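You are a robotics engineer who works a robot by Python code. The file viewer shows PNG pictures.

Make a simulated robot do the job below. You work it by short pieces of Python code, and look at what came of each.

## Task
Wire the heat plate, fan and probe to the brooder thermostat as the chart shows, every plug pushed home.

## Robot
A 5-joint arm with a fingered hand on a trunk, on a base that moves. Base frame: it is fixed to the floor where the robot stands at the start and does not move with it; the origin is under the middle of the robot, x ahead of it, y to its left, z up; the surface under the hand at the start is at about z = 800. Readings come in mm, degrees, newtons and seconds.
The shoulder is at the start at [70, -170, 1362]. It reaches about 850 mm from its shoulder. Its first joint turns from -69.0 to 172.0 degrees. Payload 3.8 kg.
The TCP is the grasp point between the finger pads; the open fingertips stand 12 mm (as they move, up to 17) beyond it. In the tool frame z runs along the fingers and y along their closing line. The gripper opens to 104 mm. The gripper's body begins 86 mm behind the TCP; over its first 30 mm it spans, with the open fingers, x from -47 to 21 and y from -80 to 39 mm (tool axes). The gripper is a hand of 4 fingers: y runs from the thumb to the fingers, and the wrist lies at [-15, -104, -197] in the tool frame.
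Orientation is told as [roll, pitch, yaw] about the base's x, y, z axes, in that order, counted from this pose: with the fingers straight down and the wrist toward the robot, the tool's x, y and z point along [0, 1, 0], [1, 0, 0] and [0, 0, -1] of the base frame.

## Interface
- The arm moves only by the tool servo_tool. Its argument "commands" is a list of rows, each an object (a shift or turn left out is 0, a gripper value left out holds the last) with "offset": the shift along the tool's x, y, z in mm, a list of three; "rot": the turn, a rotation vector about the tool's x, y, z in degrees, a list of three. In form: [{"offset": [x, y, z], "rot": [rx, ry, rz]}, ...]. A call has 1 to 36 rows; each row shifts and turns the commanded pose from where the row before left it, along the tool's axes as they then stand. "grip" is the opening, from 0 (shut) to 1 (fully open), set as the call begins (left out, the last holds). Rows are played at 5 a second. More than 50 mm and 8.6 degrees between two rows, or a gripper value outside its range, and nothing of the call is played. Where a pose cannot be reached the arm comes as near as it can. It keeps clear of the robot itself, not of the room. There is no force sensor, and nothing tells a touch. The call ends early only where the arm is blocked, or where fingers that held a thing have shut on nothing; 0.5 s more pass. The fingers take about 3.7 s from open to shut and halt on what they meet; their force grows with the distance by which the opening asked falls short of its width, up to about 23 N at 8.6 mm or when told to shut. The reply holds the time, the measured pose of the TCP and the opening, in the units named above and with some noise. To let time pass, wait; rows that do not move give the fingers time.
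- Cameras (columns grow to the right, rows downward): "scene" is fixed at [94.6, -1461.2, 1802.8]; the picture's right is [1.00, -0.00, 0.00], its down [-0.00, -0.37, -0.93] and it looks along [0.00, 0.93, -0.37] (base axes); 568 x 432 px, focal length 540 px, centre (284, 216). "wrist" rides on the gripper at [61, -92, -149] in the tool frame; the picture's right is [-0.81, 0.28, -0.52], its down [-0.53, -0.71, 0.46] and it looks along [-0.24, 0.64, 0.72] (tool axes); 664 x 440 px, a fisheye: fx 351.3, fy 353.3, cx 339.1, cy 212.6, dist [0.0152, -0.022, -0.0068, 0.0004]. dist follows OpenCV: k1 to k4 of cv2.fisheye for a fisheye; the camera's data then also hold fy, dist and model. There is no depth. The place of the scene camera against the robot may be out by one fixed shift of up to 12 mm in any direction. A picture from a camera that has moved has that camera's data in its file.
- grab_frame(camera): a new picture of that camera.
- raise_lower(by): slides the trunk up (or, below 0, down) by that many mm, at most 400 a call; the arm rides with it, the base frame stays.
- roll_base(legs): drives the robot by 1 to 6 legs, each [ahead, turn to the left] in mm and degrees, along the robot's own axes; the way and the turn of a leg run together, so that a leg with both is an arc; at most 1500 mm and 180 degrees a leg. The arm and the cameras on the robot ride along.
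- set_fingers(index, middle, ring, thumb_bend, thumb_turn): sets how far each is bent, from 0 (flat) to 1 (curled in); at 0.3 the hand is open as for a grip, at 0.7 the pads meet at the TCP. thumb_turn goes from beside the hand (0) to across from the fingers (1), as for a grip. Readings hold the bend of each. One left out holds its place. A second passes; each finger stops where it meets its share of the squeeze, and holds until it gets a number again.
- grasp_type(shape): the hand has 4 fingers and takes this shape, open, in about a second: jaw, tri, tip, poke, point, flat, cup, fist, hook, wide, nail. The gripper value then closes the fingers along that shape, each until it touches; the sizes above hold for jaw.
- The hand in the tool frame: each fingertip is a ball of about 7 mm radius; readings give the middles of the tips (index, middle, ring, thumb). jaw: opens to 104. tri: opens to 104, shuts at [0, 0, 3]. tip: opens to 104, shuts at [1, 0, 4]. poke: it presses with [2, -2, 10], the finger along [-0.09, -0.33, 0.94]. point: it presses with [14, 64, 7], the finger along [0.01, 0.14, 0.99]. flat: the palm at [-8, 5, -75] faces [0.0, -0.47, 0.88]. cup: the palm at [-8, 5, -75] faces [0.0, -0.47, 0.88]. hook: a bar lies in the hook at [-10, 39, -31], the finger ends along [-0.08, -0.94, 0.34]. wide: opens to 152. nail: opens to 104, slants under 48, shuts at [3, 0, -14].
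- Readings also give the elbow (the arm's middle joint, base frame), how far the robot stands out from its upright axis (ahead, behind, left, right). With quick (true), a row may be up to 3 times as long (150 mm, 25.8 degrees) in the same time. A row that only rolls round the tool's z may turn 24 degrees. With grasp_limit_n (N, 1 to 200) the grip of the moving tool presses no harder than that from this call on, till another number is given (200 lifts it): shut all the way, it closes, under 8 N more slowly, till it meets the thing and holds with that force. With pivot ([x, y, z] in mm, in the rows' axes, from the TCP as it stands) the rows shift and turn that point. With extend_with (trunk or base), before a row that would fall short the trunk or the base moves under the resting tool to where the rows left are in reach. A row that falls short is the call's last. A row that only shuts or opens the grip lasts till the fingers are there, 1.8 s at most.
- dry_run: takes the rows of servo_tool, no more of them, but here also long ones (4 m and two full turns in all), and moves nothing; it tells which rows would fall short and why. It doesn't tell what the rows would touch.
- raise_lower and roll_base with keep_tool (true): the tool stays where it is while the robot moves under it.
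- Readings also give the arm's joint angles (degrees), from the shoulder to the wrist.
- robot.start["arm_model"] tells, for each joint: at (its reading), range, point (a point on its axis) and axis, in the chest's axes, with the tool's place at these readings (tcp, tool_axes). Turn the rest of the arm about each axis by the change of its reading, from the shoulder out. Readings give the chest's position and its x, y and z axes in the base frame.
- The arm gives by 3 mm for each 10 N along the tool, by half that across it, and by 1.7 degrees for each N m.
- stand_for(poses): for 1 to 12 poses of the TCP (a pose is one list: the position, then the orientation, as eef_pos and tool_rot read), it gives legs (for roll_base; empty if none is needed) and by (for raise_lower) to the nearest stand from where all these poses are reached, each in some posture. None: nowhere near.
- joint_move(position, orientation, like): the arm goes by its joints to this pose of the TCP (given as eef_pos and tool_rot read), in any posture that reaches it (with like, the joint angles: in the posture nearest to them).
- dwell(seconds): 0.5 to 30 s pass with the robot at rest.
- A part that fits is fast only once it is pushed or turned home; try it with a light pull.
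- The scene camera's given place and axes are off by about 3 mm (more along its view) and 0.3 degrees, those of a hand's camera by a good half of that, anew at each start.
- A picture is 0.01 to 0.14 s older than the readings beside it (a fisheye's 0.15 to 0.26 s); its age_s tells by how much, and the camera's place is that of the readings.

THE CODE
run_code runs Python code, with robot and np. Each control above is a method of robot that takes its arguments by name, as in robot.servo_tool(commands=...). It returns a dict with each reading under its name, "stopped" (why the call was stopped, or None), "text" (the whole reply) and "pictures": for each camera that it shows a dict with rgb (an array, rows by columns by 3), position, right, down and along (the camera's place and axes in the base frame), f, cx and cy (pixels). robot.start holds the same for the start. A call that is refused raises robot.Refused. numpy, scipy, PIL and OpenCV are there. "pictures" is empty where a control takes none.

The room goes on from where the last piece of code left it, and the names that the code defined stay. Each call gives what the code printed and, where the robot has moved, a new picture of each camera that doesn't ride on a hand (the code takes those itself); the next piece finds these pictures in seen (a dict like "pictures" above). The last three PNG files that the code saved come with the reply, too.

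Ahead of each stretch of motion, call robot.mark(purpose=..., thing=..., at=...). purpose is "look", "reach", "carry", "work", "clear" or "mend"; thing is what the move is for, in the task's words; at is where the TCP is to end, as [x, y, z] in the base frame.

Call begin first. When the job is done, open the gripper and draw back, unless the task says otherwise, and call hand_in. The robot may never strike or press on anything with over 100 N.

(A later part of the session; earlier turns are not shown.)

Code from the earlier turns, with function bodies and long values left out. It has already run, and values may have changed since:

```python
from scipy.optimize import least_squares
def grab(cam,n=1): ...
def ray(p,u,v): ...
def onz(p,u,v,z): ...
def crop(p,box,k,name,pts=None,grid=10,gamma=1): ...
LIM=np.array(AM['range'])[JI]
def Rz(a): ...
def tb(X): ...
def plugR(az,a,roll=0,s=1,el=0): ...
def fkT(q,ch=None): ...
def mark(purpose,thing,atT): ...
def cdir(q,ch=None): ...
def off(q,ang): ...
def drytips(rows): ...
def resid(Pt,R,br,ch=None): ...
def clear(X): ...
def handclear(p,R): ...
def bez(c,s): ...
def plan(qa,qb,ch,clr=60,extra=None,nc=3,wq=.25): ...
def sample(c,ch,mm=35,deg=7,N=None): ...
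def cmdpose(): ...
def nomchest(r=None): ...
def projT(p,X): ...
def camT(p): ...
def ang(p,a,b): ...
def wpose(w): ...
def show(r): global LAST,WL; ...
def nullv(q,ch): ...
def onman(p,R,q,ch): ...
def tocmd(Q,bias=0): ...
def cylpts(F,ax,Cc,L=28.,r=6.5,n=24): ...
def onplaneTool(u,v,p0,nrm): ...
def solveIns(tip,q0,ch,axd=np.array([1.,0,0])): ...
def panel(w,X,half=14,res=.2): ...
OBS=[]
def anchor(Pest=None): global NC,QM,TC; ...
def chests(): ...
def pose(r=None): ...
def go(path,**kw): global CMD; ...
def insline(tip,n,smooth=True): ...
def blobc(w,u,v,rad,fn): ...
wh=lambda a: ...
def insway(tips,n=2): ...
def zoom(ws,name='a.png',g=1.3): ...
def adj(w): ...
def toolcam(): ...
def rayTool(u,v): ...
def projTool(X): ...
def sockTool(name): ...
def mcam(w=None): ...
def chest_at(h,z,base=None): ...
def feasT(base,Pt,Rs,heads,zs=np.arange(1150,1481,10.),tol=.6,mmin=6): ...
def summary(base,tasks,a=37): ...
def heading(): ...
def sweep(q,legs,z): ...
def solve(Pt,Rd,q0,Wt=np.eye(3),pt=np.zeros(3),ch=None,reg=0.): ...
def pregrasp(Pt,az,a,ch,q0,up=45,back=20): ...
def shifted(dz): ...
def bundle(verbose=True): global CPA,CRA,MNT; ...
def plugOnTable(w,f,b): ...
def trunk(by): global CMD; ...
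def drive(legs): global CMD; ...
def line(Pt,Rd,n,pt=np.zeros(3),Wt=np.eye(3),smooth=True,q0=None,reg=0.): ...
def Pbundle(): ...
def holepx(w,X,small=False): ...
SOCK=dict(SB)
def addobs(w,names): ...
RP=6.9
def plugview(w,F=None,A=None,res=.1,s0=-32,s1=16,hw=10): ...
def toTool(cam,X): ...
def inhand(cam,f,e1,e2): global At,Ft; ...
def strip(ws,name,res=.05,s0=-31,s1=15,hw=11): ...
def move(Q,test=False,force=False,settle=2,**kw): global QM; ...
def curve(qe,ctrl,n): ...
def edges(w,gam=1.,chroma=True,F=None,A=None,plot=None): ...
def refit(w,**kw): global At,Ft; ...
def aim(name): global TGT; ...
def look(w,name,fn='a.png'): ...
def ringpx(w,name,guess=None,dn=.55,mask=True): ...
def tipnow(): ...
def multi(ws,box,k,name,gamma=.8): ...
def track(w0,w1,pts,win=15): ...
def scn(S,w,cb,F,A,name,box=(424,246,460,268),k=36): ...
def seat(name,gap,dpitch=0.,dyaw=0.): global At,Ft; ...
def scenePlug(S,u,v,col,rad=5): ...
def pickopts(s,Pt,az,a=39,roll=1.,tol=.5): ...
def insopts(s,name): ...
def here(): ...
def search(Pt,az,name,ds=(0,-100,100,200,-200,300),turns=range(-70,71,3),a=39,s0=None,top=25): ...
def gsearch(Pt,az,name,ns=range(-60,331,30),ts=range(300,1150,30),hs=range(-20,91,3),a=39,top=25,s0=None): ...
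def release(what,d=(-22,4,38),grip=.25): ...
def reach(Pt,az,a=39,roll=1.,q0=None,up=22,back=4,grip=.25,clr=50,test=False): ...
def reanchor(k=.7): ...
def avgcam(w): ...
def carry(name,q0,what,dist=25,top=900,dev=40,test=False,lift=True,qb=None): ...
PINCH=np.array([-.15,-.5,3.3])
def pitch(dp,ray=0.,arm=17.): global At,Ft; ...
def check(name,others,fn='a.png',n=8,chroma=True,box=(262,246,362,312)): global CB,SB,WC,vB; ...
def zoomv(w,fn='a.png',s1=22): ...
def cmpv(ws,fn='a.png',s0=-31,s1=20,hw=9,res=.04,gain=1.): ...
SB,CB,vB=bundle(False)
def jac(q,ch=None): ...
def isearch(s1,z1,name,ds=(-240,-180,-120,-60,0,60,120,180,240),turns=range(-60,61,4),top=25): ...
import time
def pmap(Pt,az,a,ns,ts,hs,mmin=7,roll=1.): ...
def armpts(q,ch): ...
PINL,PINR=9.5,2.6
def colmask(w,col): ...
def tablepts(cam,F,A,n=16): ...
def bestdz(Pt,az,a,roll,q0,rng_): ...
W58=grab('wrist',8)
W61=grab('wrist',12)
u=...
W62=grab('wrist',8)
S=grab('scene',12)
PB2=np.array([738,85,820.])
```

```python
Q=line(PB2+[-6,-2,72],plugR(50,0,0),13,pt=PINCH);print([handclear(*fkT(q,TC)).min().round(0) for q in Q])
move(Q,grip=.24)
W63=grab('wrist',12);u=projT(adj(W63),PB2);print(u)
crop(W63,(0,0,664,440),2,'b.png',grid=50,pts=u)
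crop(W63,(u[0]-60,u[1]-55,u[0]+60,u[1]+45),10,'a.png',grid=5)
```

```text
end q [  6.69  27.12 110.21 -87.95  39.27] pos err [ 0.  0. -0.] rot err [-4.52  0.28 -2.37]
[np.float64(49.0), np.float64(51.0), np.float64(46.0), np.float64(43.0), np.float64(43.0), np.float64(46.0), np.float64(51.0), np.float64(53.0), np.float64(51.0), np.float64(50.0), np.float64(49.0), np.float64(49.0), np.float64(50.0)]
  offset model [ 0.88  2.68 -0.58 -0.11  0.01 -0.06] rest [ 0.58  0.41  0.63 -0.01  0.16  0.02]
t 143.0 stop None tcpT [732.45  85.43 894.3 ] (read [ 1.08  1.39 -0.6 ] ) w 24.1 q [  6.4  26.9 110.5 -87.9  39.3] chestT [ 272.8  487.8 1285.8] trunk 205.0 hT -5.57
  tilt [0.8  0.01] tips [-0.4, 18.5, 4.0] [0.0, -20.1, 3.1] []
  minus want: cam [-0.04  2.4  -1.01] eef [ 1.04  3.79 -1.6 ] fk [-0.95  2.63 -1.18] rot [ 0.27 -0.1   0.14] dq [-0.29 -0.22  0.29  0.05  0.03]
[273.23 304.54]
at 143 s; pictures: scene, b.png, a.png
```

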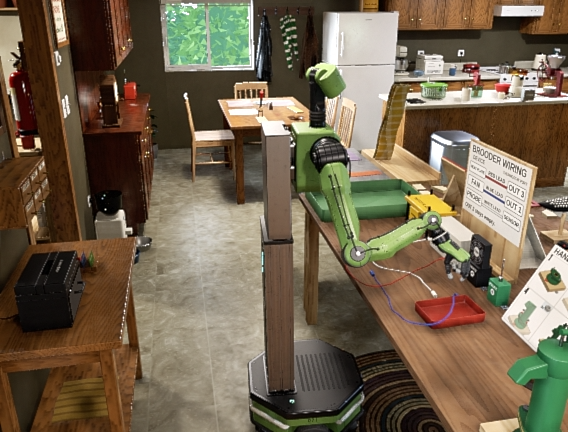

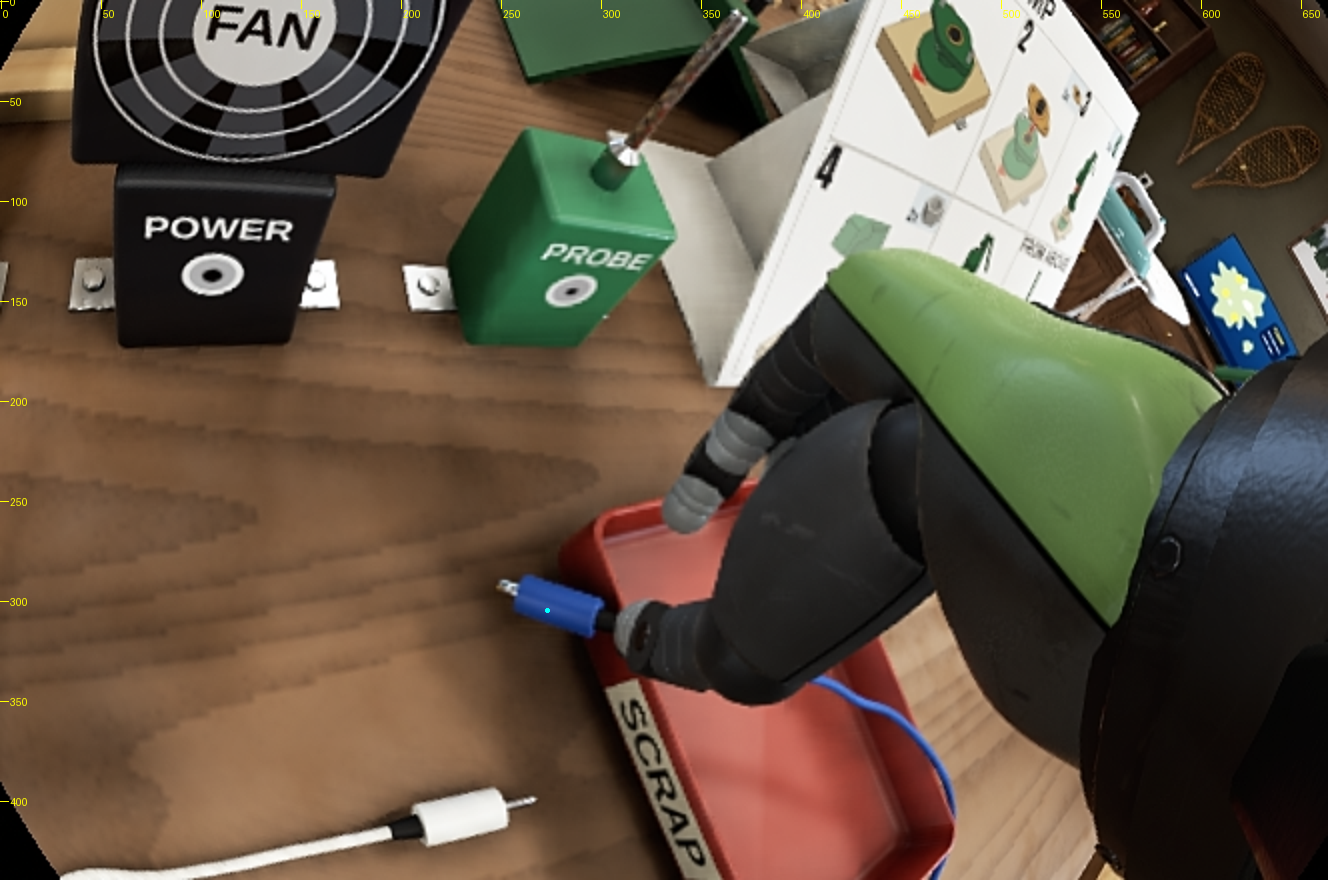

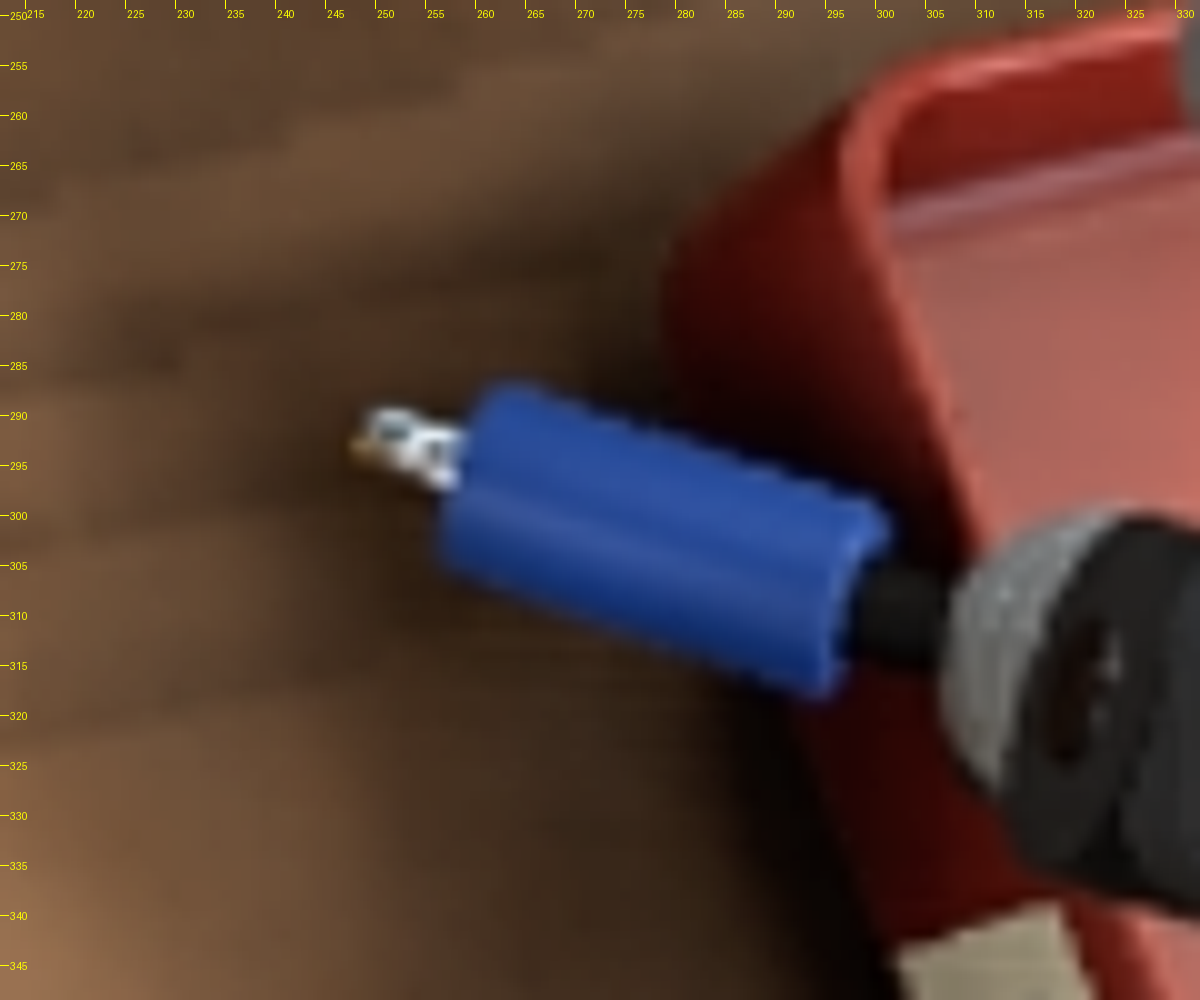

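```python
addobs(W63,['fan','probe']);SB,CB,vB=bundle(True)
cam=CB[-1]
print('white R',plugOnTable(cam,(251,403.5),(211,412.5)))
FW=plugOnTable(cam,(251,403.5),(211,412.5))[0]
print('scene px of white front',projT(S,FW),'seen (434.6,295.3)')
off_=np.array([434.6,295.3])-projT(S,FW)
print('wall foot',[tb(onz(cam,u,v,799.4)).round(1).tolist() for u,v in ((279.5,285),(292,322),(300,345),(339,437))])
for z in (826,829,832): print('rim',z,[tb(onz(cam,u,v,z)).round(1).tolist() for u,v in ((297.5,270),(310,303),(324,338),(366,437))])
def cylfit(x):
    F=x[:3];A=np.array([np.cos(x[4])*np.cos(x[3]),np.cos(x[4])*np.sin(x[3]),-np.sin(x[4])]);return F,A
def res_(x,wt=1):
    F,A=cylfit(x);low=min(F[2]-RP*np.cos(x[4]),(F+(PINL-2)*A)[2]-2.6)
    return np.r_[(projT(cam,F)-[261,296])/.4,(projT(cam,F-28*A)-[297.3,308.7])/.4,(projT(cam,F+PINL*A)-[248.3,291.7])/1,(projT(S,F-28*A)+off_-[454.9,294.4])/.6,wt*(low-799.4)/1]
for wt in (0,1):
    s=least_squares(res_,[745,95,812,.9,.6],args=(wt,));F2,A2=cylfit(s.x);print(s.cost,F2,F2-28*A2,np.degrees(s.x[3:]),res_(s.x)[-1])
crop(W63,(235,260,335,335),12,'a.png',grid=5,pts=np.vstack([tablepts(cam,F2,A2),projT(cam,F2+PINL*A2)]))
crop(S,(425,280,475,315),20,'b.png',grid=5,pts=tablepts(S,F2,A2)+off_)
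```

```text
{'fan': [105.7, 137.4], 'probe': [285.4, 145.3]}
cost 81.6 z 843.81 slope deg 0.44 mount [-1.06  0.26  1.34 -0.17  0.02  0.02] last cam shift [-0.03  0.21  0.08] [0.47 0.37 0.39]
{'out3': [856.6, 332.2, 843.8], 'out2': [857.1, 392.2, 843.8], 'out1': [857.5, 452.3, 843.8], 'sensor': [858.0, 512.3, 843.8], 'heat': [860.9, 732.9, 843.8], 'fan': [855.5, 187.6, 844.3], 'probe': [854.9, 47.8, 843.8]}
plug mid [679.45 132.36 806.3 ] len 28.3 az -95.2
white R (array([678.19, 118.42, 806.3 ]), array([-0.09, -1.  ,  0.  ]), np.float64(-95.1835712780158))
plug mid [679.45 132.36 806.3 ] len 28.3 az -95.2
scene px of white front [434.43 295.6 ] seen (434.6,295.3)
wall foot [[754.8, 63.1, 799.4], [724.5, 62.8, 799.4], [705.9, 62.8, 799.4], [627.0, 59.0, 799.4]]
rim 826 [[757.5, 60.7, 826.0], [732.0, 59.6, 826.0], [705.2, 58.2, 826.0], [625.5, 54.5, 826.0]]
rim 829 [[756.8, 62.7, 829.0], [731.6, 61.7, 829.0], [705.2, 60.3, 829.0], [626.7, 56.6, 829.0]]
rim 832 [[756.1, 64.8, 832.0], [731.3, 63.7, 832.0], [705.2, 62.4, 832.0], [627.9, 58.8, 832.0]]
0.5997283881484671 [746.86  88.88 813.19] [730.02  73.33 829.26] [42.7  35.04] 6.879070346557796
7.534632608119163 [747.53  86.17 808.4 ] [730.75  70.89 824.81] [42.32 35.88] 2.007592468722237
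at 143 s; pictures: a.png, b.png
```

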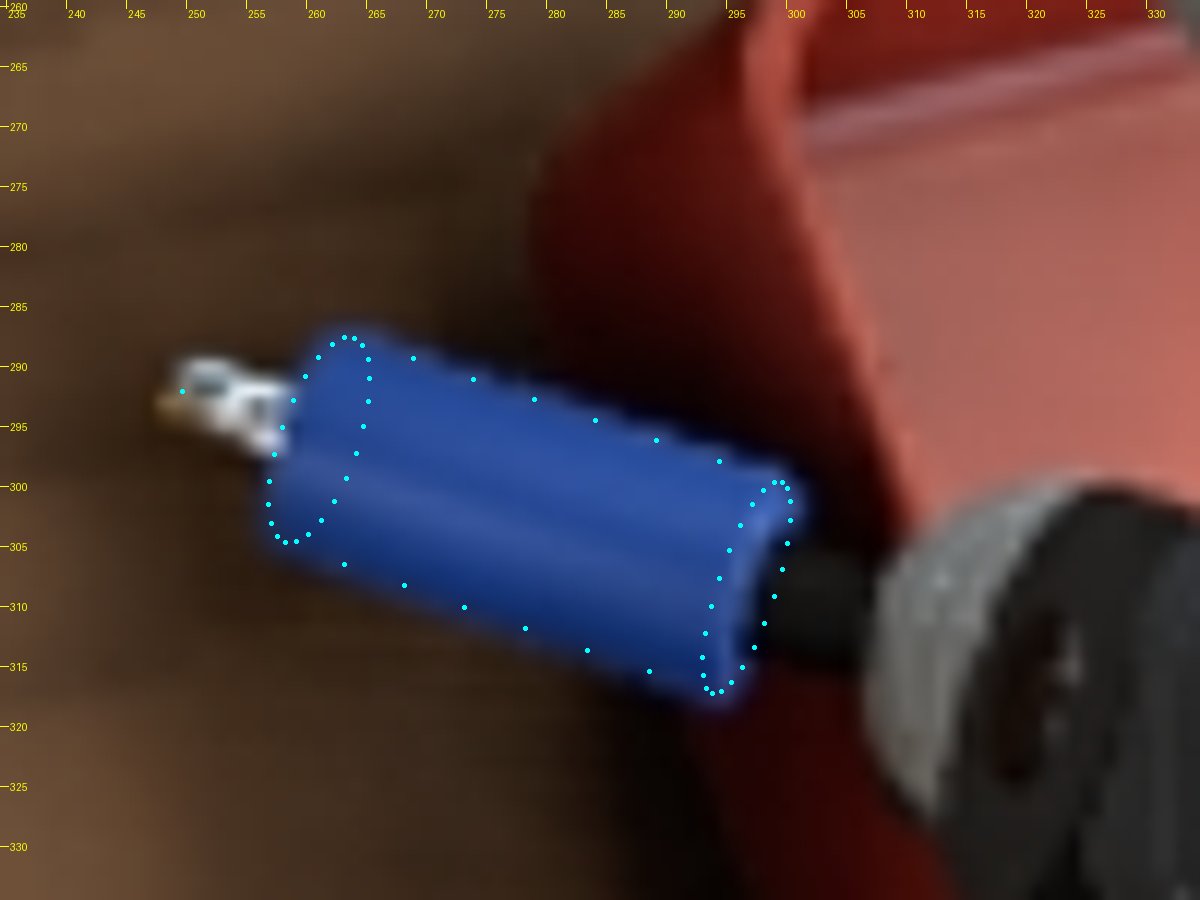

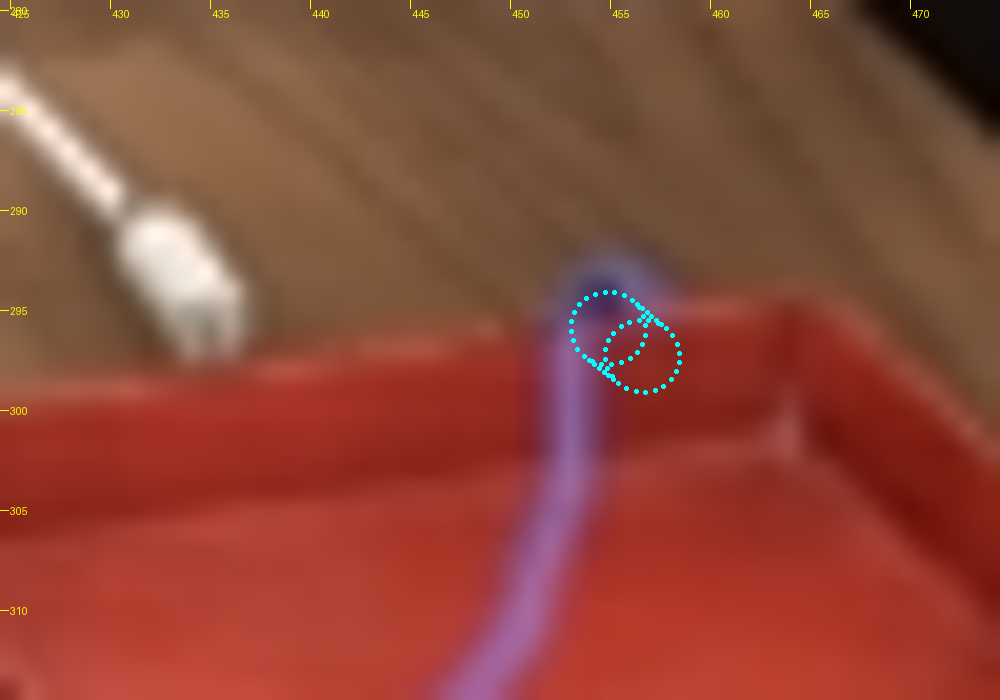

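```python
s=least_squares(res_,[745,95,812,.9,.6],args=(0,));F2,A2=cylfit(s.x)
P58,R58=wpose(W58)
for nm,(u,v) in dict(iend=(434.3,379),dip=(430.3,374.3),pip=(427.3,365.7),mcp=(426,348),tend=(447.8,376.8),ip=(448.3,369.5),tm=(448.5,357),mdip=(436.7,365),mmid=(431.5,366),plug=(443.2,381.8)).items():
    o,d=ray(S,u-.7,v-.8);o=R58.T@(tb(o)-P58);d=R58.T@tb(d);x0={'mdip':-10,'mmid':-11,'plug':10.5,'pip':3,'mcp':6}.get(nm,0);print(nm,(o+d*(x0-o[0])/d[0]).round(0))
Ft=toTool(cam,F2);At=toTool(cam,F2+A2)-Ft;edges(W63);cmpv([W63],hw=12,s1=14,gain=1.5)
```

```text
iend [ 0. 19.  6.]
dip [ 0. 28. -8.]
pip [  3.  33. -32.]
mcp [  6.  27. -81.]
tend [  0. -22.   4.]
ip [  0. -28. -15.]
tm [  0. -37. -49.]
mdip [-10.  -1. -32.]
mmid [-11.  15. -31.]
plug [10. -1. 16.]
vc 0.08 r 6.97 rear top-front top -0.16 | s0 0.34 slope -1.4 angle 17.2 model 20.2 apex -0.01 rms 0.07
at 143 s; pictures: a.png
```

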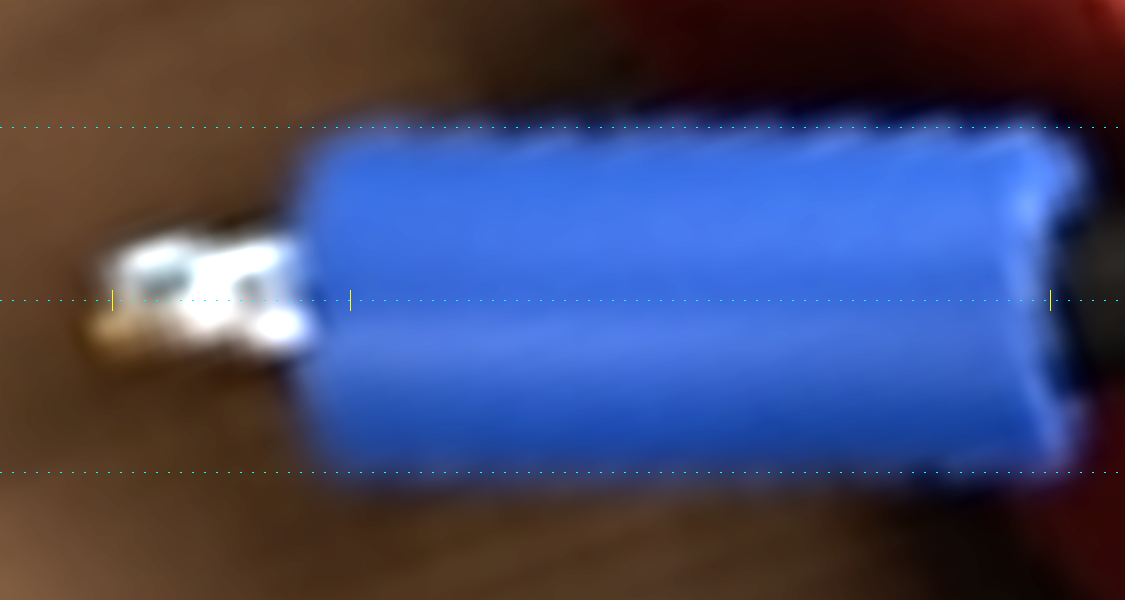

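```python
caps=[((0,16.5,6),(0,26,-8),6.5,8),((0,26,-8),(3,32,-32),8,8.5),((0,-20,4),(0,-27,-15),8,9),((-28,27,-35),(-26,-2,-38),9,8),((-11,30,-31),(-10,-1,-32),9,8)]
CP=np.array([[*(np.array(a)*(1-s)+np.array(b)*s),r0+(r1-r0)*s] for a,b,r0,r1 in caps for s in np.linspace(0,1,7)])
def rimclear(p,R):
    X=p+CP[:,:3]@R.T;d=np.hypot(np.maximum(0,X[:,1]-62.8),np.maximum(0,X[:,2]-831))-CP[:,3];return d.reshape(5,7).min(1)
G2=F2-16*A2;print(G2)
for az in (50,56,62,68,75):
    for roll in (0,-10,-20,-30):
        R=plugR(az,5,roll);p=G2-R@(PINCH+[0,2.5,0])
        print(az,roll,rimclear(p,R).round(1),end=' ');bestdz(G2,az,5,roll,[10,20,90,-60,40],range(-100,201,20))
```

```text
[737.24  80.   822.37]
50 0 [-5.4 -5.1 23.5 18.1 15.6] (np.float64(0.03518559816329586), 180, array([  8.99,  17.84,  56.76, -33.63,  38.27]), array([0.03, 0.  , 0.02]))
50 -10 [-2.8 -0.9 23.2 21.  18.4] (np.float64(0.19357784145607226), -20, array([ -2.89,  28.73, 105.8 , -63.99,  47.39]), array([-0.16, -0.04, -0.11]))
50 -20 [-0.6  3.1 22.5 19.1 19.4] (np.float64(2.9568261024829052), -100, array([ -5.05,  35.91, 118.76, -68.41,  52.59]), array([2.18, 1.08, 1.68]))
50 -30 [ 1.2  6.8 21.4 16.9 19.6] (np.float64(10.85107261847466), -100, array([ -8.82,  38.9 , 118.75, -60.17,  54.98]), array([7.16, 5.61, 5.92]))
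56 0 [-3.9 -3.9 21.7 18.1 15.6] (np.float64(2.6367073041922375), 200, array([ 11.27,  16.95,  48.79, -26.2 ,  32.48]), array([-2.24, -0.06, -1.39]))
56 -10 [-1.3 -0.  21.4 21.  18.3] (np.float64(0.05499028379073857), 80, array([ -2.82,  23.54,  86.29, -41.91,  39.75]), array([0.04, 0.01, 0.03]))
56 -20 [ 0.7  3.8 20.8 18.7 18.7] (np.float64(0.43560461031174136), -100, array([ -7.34,  37.58, 118.86, -63.1 ,  51.35]), array([-0.3 , -0.2 , -0.24]))
56 -30 [ 2.4  7.4 19.8 15.7 18.3] (np.float64(7.650851148615621), -100, array([-11.08,  40.91, 118.38, -54.38,  54.35]), array([4.55, 4.7 , 3.97]))
62 0 [-2.2 -2.2 19.7 18.1 15.6] (np.float64(5.860136855903793), 200, array([ 10.87,  16.84,  49.05, -24.7 ,  27.76]), array([-4.91, -0.2 , -3.19]))
62 -10 [ 0.4  1.1 19.5 21.  18.2] (np.float64(1.4571334554508362), 200, array([  7.56,  17.28,  48.42, -11.8 ,  28.85]), array([-1.09, -0.16, -0.96]))
62 -20 [ 2.2  4.7 19.  18.5 17.9] (np.float64(0.2011999927997558), -20, array([-10.15,  32.64, 105.63, -44.18,  44.74]), array([-0.13, -0.1 , -0.12]))
62 -30 [ 3.6  8.1 18.2 15.1 16.7] (np.float64(4.645281409143117), -100, array([-13.43,  43.28, 117.63, -47.86,  54.32]), array([2.38, 3.3 , 2.23]))
68 0 [-0.1 -0.1 17.6 18.1 15.6] (np.float64(9.168822779827137), 200, array([ 10.58,  16.7 ,  49.26, -23.51,  23.02]), array([-7.6 , -0.38, -5.11]))
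68 -10 [ 2.1  2.6 17.5 21.  18. ] (np.float64(5.453807663873072), 200, array([ 7.28, 17.17, 48.17, -9.71, 24.75]), array([-3.97, -0.66, -3.68]))
68 -20 [ 3.7  5.9 17.  18.5 17. ] (np.float64(1.4347283093876277), 160, array([-0.17, 19.62, 60.16, -5.32, 28.14]), array([-0.88, -0.32, -1.09]))
68 -30 [ 5.   9.  16.4 15.1 15.3] (np.float64(1.337995428236593), 200, array([11.06, 16.65, 26.05, 27.55, 23.09]), array([0.61, 0.01, 1.19]))
75 0 [ 2.5  2.5 14.7 18.1 15.6] (np.float64(13.109077517504225), 200, array([ 10.39,  16.49,  49.44, -22.58,  17.42]), array([-10.78,  -0.62,  -7.44]))
75 -10 [ 4.2  4.7 15.  21.  17.6] (np.float64(10.233494434577672), 200, array([ 7.04, 17.01, 47.95, -7.8 , 19.99]), array([-7.29, -1.3 , -7.06]))
75 -20 [ 5.6  7.4 14.7 18.5 16.1] (np.float64(6.772822588263311), 140, array([-2.81, 20.78, 66.12, -6.44, 25.86]), array([-3.93, -1.79, -5.22]))
75 -30 [ 6.6 10.1 14.2 15.1 13.9] (np.float64(1.0025199380347545), -60, array([-17.08,  42.37, 107.72, -25.6 ,  48.76]), array([-0.36, -0.75, -0.56]))
at 143 s; pictures: none, as the robot has not moved
```

```python
def axisgrasp(G,A,q0,a=40,yaw=0.,off=(0,0,0)):
    at=np.array([np.cos(np.radians(a)),np.tan(np.radians(yaw)),np.sin(np.radians(a))]);at/=np.linalg.norm(at)
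    def f(q):
        p,R=fkT(q,TC);return np.r_[p+R@(PINCH+off)-G,(R@at-A)*200]
    s=least_squares(f,np.array(q0,float),bounds=(LIM[:,0]+1,LIM[:,1]-1));return s.x,s.cost
for yw in (0,3,6):
    qg,cs=axisgrasp(G2,A2,[-10,32,105,-44,44],yaw=yw,off=(0,2,0));print(yw,qg,cs,rimclear(*fkT(qg,TC)),fkT(qg,TC)[1][:,1])
qg,cs=axisgrasp(G2,A2,[-10,32,105,-44,44],yaw=3,off=(0,2,0));pg,Rg=fkT(qg,TC)
Q=line(pg+[0,4,26],Rg,7,reg=.0);print([rimclear(*fkT(q,TC)).min().round(0) for q in Q])
```

```text
0 [ -1.03  26.7  102.   -65.84  47.45] 6.511652342146842e-26 [-4.47 -2.6  23.8  20.89 17.98] [ 0.73 -0.67  0.11]
3 [ -4.29  27.95 102.83 -57.74  43.31] 4.930380657631324e-28 [-1.57  0.27 21.53 21.65 19.03] [ 0.8  -0.57  0.19]
6 [ -7.14  29.16 102.94 -49.59  38.81] 1.494496984941207e-26 [ 1.6   3.6  19.   21.75 19.84] [ 0.85 -0.45  0.27]
  end q [ -3.94  28.9  107.6  -62.82  43.84] pos err [ 0.  0. -0.] rot err [-0.63 -0.19 -0.45]
[np.float64(49.0), np.float64(44.0), np.float64(37.0), np.float64(30.0), np.float64(24.0), np.float64(18.0), np.float64(15.0)]
at 143 s; pictures: none, as the robot has not moved
```

```python
qg,cs=axisgrasp(G2,A2,[-10,32,105,-44,44],yaw=8,off=(0,2,0));pg,Rg=fkT(qg,TC);print(qg,rimclear(pg,Rg))
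move(line(pg+[-3,5,25],Rg,6))
W64=grab('wrist',12);addobs(W64,['probe']);print(projT(adj(W64),SB['fan']))
cam=avgcam(W64);u=projT(cam,G2)
crop(W64,(0,0,664,440),2,'b.png',grid=50,pts=np.vstack([u,OBS[-1][1]['probe'],holepx(W64,SOCK['fan'])]))
crop(W64,(u[0]-60,u[1]-55,u[0]+60,u[1]+45),10,'a.png',grid=5,pts=tablepts(cam,F2,A2),gamma=.8)
```

```text
[ -8.83  29.93 102.67 -44.11  35.54] [ 3.54  5.96 17.16 21.93 20.03]
  end q [ -9.52  31.54 108.07 -48.87  37.1 ] pos err [-0.  0. -0.] rot err [-0.36 -0.23 -0.32]
  offset model [ 1.92  4.01 -1.58 -0.18  0.01 -0.09] rest [ 0.11  0.08  0.12 -0.    0.03  0.  ]
t 145.7 stop None tcpT [732.4   84.56 851.46] (read [ 0.13 -0.18 -0.06] ) w 24.1 q [ -9.6  31.9 108.1 -48.6  37.5] chestT [ 272.8  487.8 1285.8] trunk 205.0 hT -5.57
  tilt [0.8  0.01] tips [-0.4, 18.5, 4.0] [0.0, -20.1, 3.1] []
  minus want: cam [ 0.35 -1.6   1.44] eef [ 0.48 -1.78  1.38] fk [ 0.36 -1.56  1.48] rot [-0.05 -0.23 -0.21] dq [-0.08  0.36  0.03  0.27  0.4 ]
{'probe': [334.4, 167.3]}
[168.86  95.67]
at 146 s; pictures: scene, b.png, a.png
```

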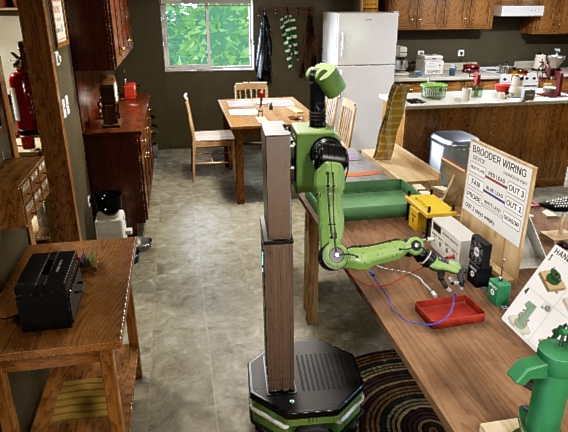

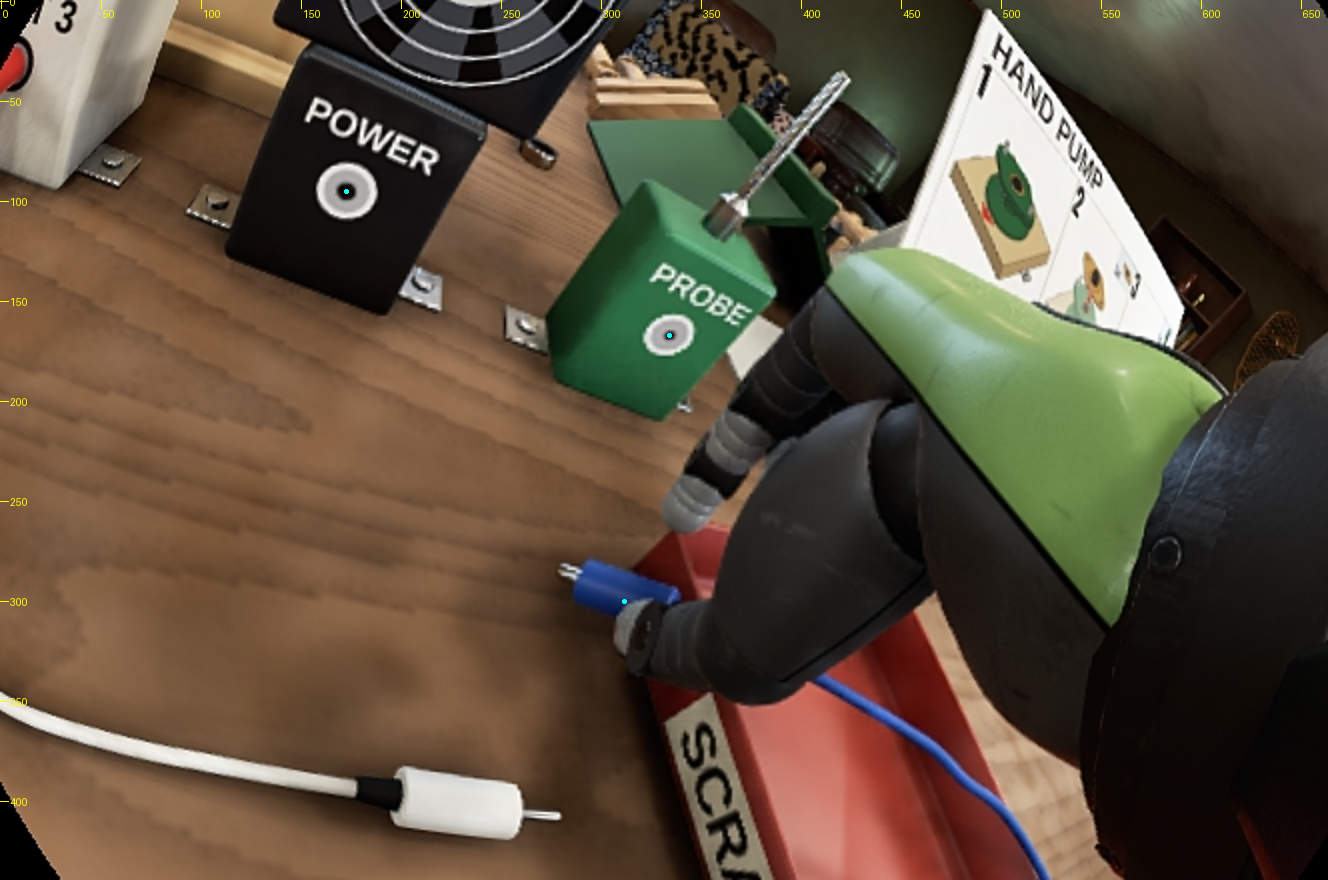

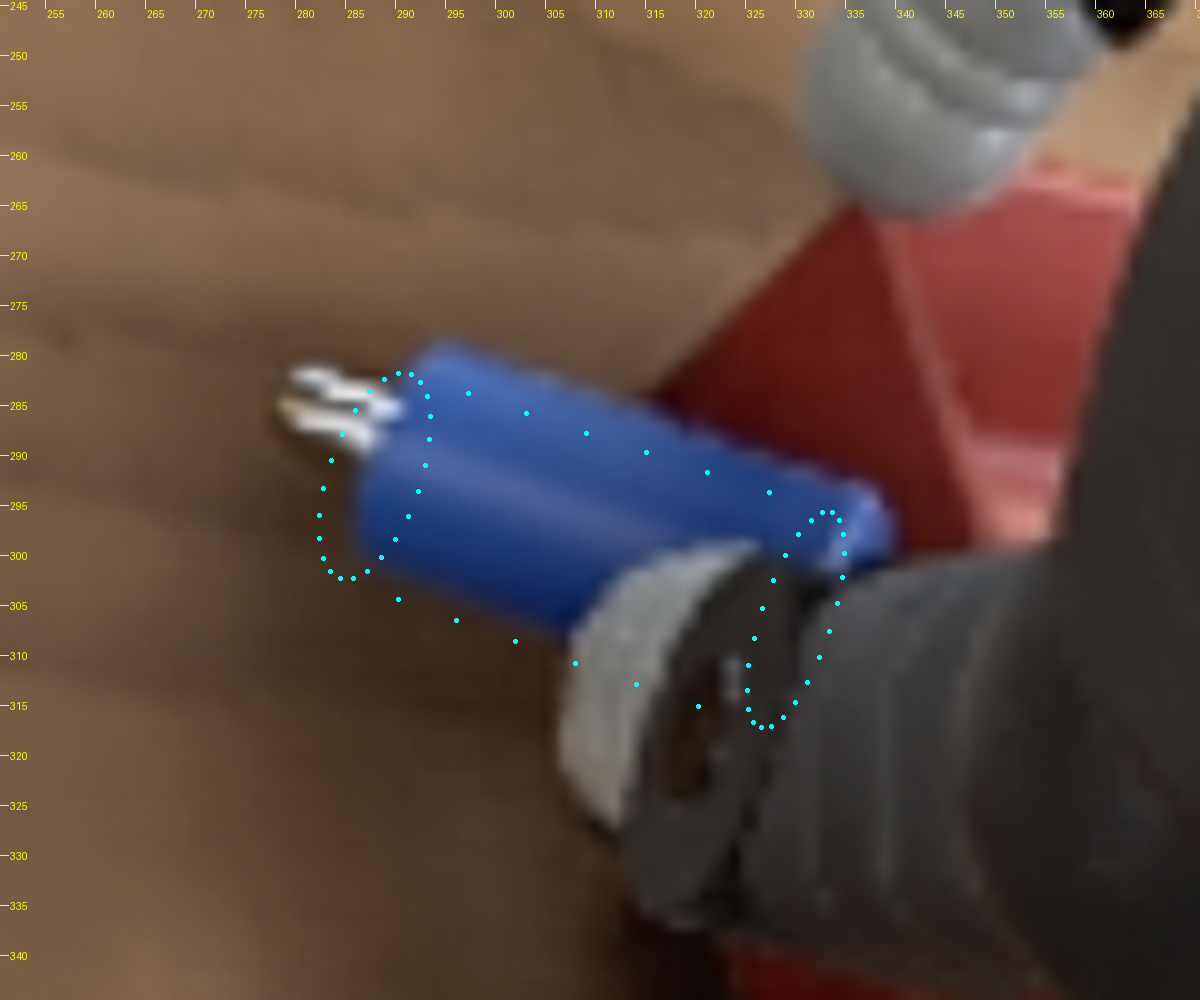

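```python
OBS.pop();addobs(W64,['fan','probe']);SB,CB,vB=bundle(False)
c1,c2=CB[-2],CB[-1]
print(plugOnTable(c2,(257.5,405.7),(198,398.7)))
def res2(x):
    F,A=cylfit(x)
    return np.r_[(projT(c1,F)-[261,296])/.4,(projT(c1,F-28*A)-[297.3,308.7])/.4,(projT(c2,F)+x[5:7]-[291.7,289.1])/.4,(projT(c2,F-28*A)+x[5:7]-[334.2,303.8])/.5,x[5:7]/1.,(projT(S,F-28*A)+off_-[454.9,294.4])/.6]
s=least_squares(res2,[745,95,812,.9,.6,0,0]);F3,A3=cylfit(s.x);print(s.cost,F3,F3-28*A3,np.degrees(s.x[3:5]),s.x[5:],F2)
Ft=toTool(c2,F3);At=toTool(c2,F3+A3)-Ft;refit(W64);refit(W64);print(Ft,At);cmpv([W64],hw=12,s1=14,gain=1.5)
```

```text
{'fan': [172.7, 95.3], 'probe': [334.4, 167.3]}
cost 87.9 z 844.37 slope deg 0.42 mount [-1.13  0.04  0.81 -0.17  0.01  0.  ] last cam shift [-0.19  1.92 -0.93] [0.52 0.35 0.3 ]
plug mid [679.49 133.25 806.3 ] len 29.9 az -93.7
(array([678.58, 119.28, 806.3 ]), array([-0.06, -1.  ,  0.  ]), np.float64(-93.70571251384692))
1.7651161218519786 [746.74  89.5  815.02] [729.82  73.83 830.9 ] [42.79 34.54] [-0.77 -0.95] [746.86  88.88 813.19]
vc -0.05 r 6.89 rear top-front top 0.29 | s0 1.02 slope 2.7 angle 18.2 model 24.3 apex 0.34 rms 0.08
vc 0.04 r 6.88 rear top-front top -0.09 | s0 0.62 slope 1.8 angle 18.9 model 24.3 apex 0.01 rms 0.07
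[ 9.71 -0.01 37.52] [0.77 0.14 0.62]
at 146 s; pictures: a.png
```

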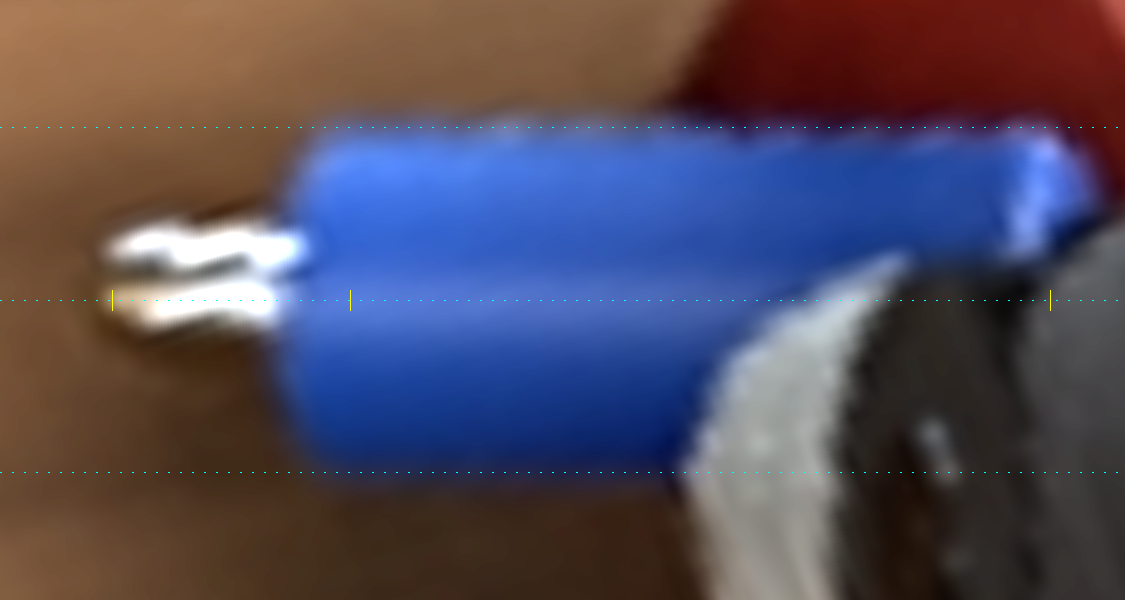

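```python
ZP=807.1
reanchor()
G3=F3-16*A3
qg,cs=axisgrasp(G3,A3,QM,a=42,yaw=7,off=(0,1.5,0));pg,Rg=fkT(qg,TC);print(qg,rimclear(pg,Rg),pg,pose()[0])
Q=line(pg,Rg,5);print([rimclear(*fkT(q,TC)).min().round(1) for q in Q])
def plugclear(p,R,F,A):
    X=p+CP[:,:3]@R.T-F;s=np.clip(X@A,-28,0);return (np.linalg.norm(X-s[:,None]*A,axis=1)-RP-CP[:,3]).reshape(5,7).min(1)
print([plugclear(*fkT(q,TC),F3,A3)[[0,2]].round(1) for q in Q])
move(Q)
W65=grab('wrist',12);cam=avgcam(W65)
crop(W65,(270,230,390,340),9,'a.png',grid=5,pts=np.vstack([tablepts(cam,F3,A3),projTool(PINCH)]),gamma=.8)
```

```text
[-10.56  31.38 102.2  -38.54  37.77] [ 4.77  8.56 17.1  22.22 20.65] [735.14  81.45 826.8 ] [732.34  84.97 851.01]
  end q [-10.56  31.38 102.2  -38.54  37.77] pos err [-0.  0. -0.] rot err [0. 0. 0.]
[np.float64(15.3), np.float64(11.2), np.float64(7.7), np.float64(5.9), np.float64(4.8)]
[array([11.5,  7.8]), array([8.2, 5.8]), array([4.9, 4.8]), array([2.8, 5.2]), array([1.9, 6. ])]
  offset model [ 0.72 -2.06  1.29  0.11  0.07  0.1 ] rest [-0.21  1.12 -0.86  0.05  0.25  0.21]
t 148.0 stop None tcpT [736.16  79.78 830.15] (read [ 0.26  0.65 -1.55] ) w 24.1 q [-10.4  31.4 102.3 -38.7  37.8] chestT [ 273.55  488.47 1285.4 ] trunk 205.0 hT -5.57
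  tilt [0.8  0.01] tips [-0.4, 18.5, 4.0] [0.0, -20.1, 3.1] []
  minus want: cam [ 1.03 -1.67  3.35] eef [ 1.29 -1.02  1.8 ] fk [ 1.13 -0.09  1.53] rot [ 0.14 -0.07 -0.02] dq [ 0.16  0.02  0.1  -0.16  0.03]
at 148 s; pictures: scene, a.png
```

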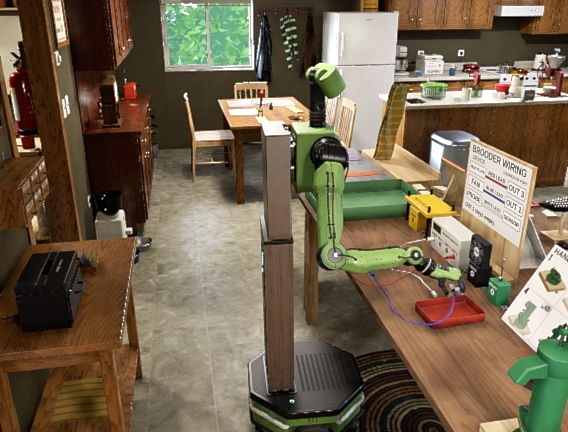

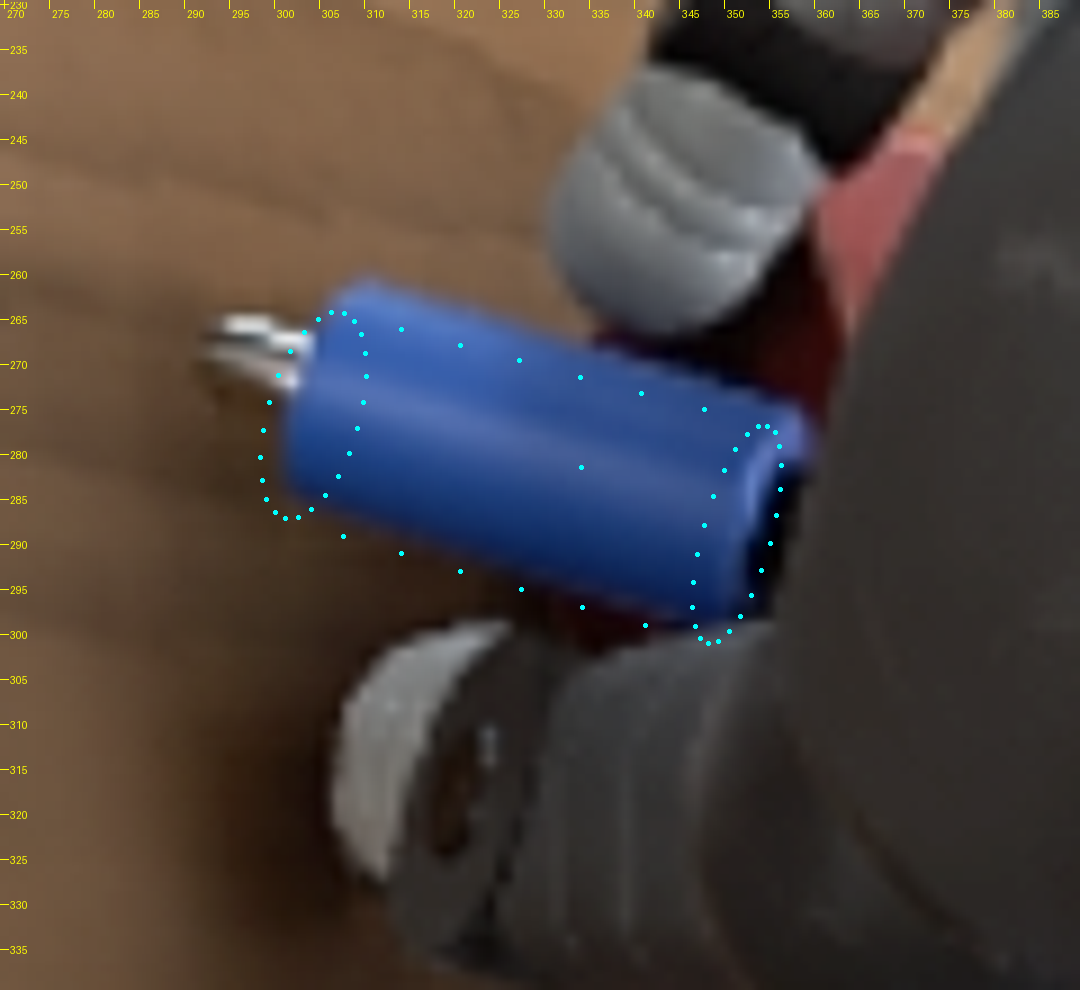

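```python
addobs(W65,['fan','probe']);SB,CB,vB=bundle(False)
c1,c2,c3=CB[-3:]
def res3(x):
    F,A=cylfit(x)
    return np.r_[res2(x),(projT(c3,F)+x[5:7]-[306.5,272])/.5,(projT(c3,F-28*A)+x[5:7]-[355.2,286.3])/.5]
s=least_squares(res3,[745,95,812,.9,.6,0,0]);F3,A3=cylfit(s.x);print(s.cost,F3,np.degrees(s.x[3:5]),s.x[5:])
Ft=toTool(c3,F3);At=toTool(c3,F3+A3)-Ft;refit(W65);refit(W65);print(Ft,At,(Ft-PINCH)@At,Ft+At*((PINCH-Ft)@At));cmpv([W65],hw=14,s1=14,gain=1.5)
crop(W65,(0,0,664,440),2,'b.png',grid=50,pts=np.vstack([list(OBS[-1][1].values()),tablepts(c3,np.array([678.3,119,807.1]),Rz(-94.5)[:,0])]))
```

```text
{'fan': [180.4, 75.7], 'probe': [347.2, 154.5]}
cost 97.6 z 844.94 slope deg 0.39 mount [-1.26 -0.1   0.31 -0.15  0.01 -0.02] last cam shift [-0.57  1.2  -1.73] [0.49 0.32 0.26]
6.415690602147153 [746.68  90.03 816.06] [44.52 32.91] [-0.43 -0.83]
vc -0.01 r 6.88 rear top-front top 0.27 | s0 0.18 slope 1.1 angle 22.9 model 23.2 apex 0.15 rms 0.06
vc 0.00 r 6.89 rear top-front top -0.00 | s0 -0.01 slope 0.8 angle 23.4 model 23.2 apex 0.01 rms 0.05
[12.49  2.01 14.26] [0.76 0.13 0.63] 16.90558740053236 [-0.43 -0.12  3.57]
at 148 s; pictures: a.png, b.png
```

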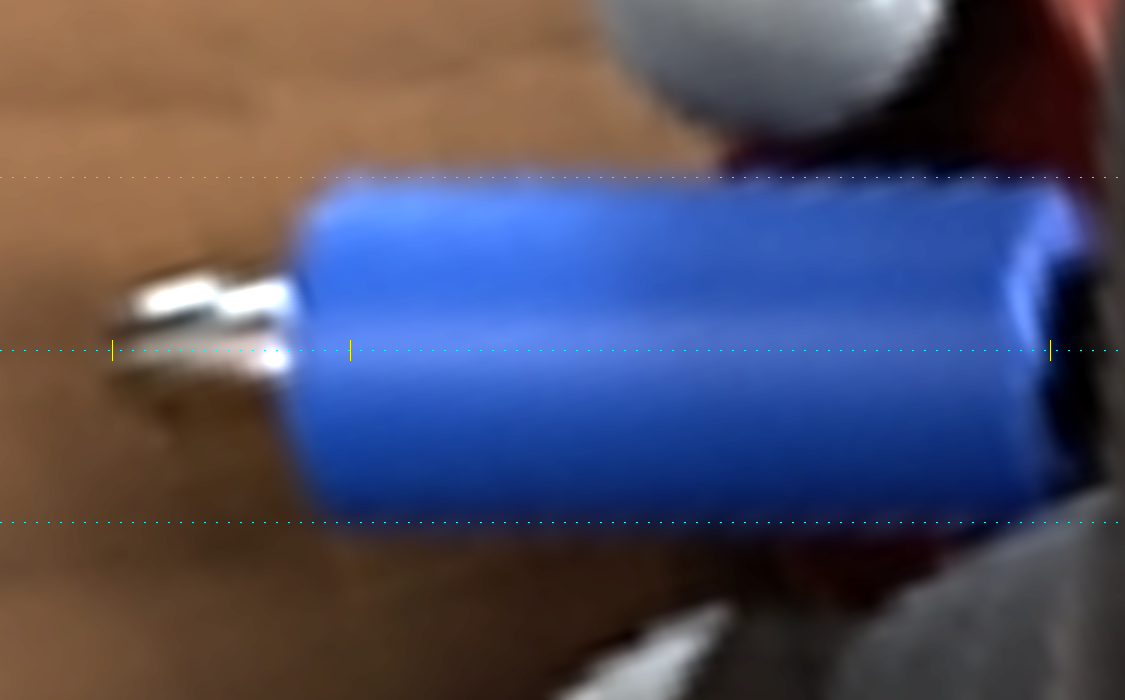

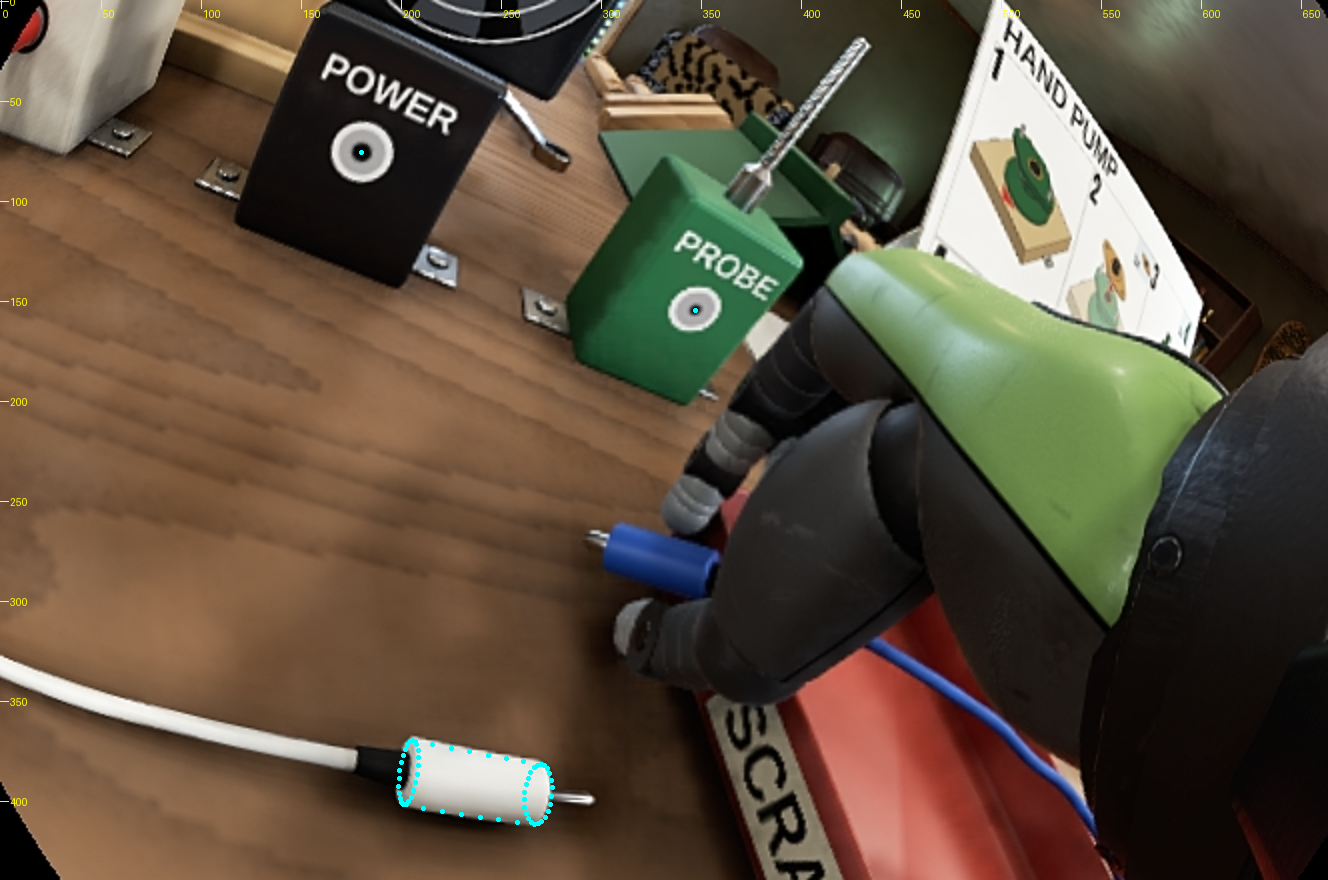

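```python
move([QM]*5,grip=0,grasp_limit_n=15,settle=0)
print(LAST['gripper_width'],LAST['bend'])
W66=grab('wrist',12);cmpv([W65,W66],hw=14,s1=14,gain=1.5);edges(W66)
```

```text
offset model [ 2.07 -3.26  1.74  0.19  0.14  0.19] rest [-0.2   1.08 -0.83  0.05  0.24  0.2 ]
t 150.2 stop None tcpT [736.18  79.62 830.03] (read [ 0.21  0.61 -1.53] ) w 6.6 q [-10.4  31.4 102.2 -38.7  37.8] chestT [ 273.45  488.49 1285.4 ] trunk 205.0 hT -5.57
  tilt [0.8  0.01] tips [3.9, 8.3, 4.7] [1.2, -15.7, 2.9] []
  minus want: cam [ 1.04 -1.83  3.22] eef [ 1.25 -1.22  1.7 ] fk [ 0.83 -0.49  0.86] rot [ 0.14 -0.05 -0.04] dq [ 0.16  0.02  0.   -0.16  0.03]
6.6 [0.68, 1.0, 1.0, 0.65, 1.0]
vc 0.07 r 7.69 rear top-front top 2.31 | s0 -1.36 slope 9.7 angle 64.1 model 23.2 apex 2.13 rms 0.70
at 150 s; pictures: scene, a.png
```

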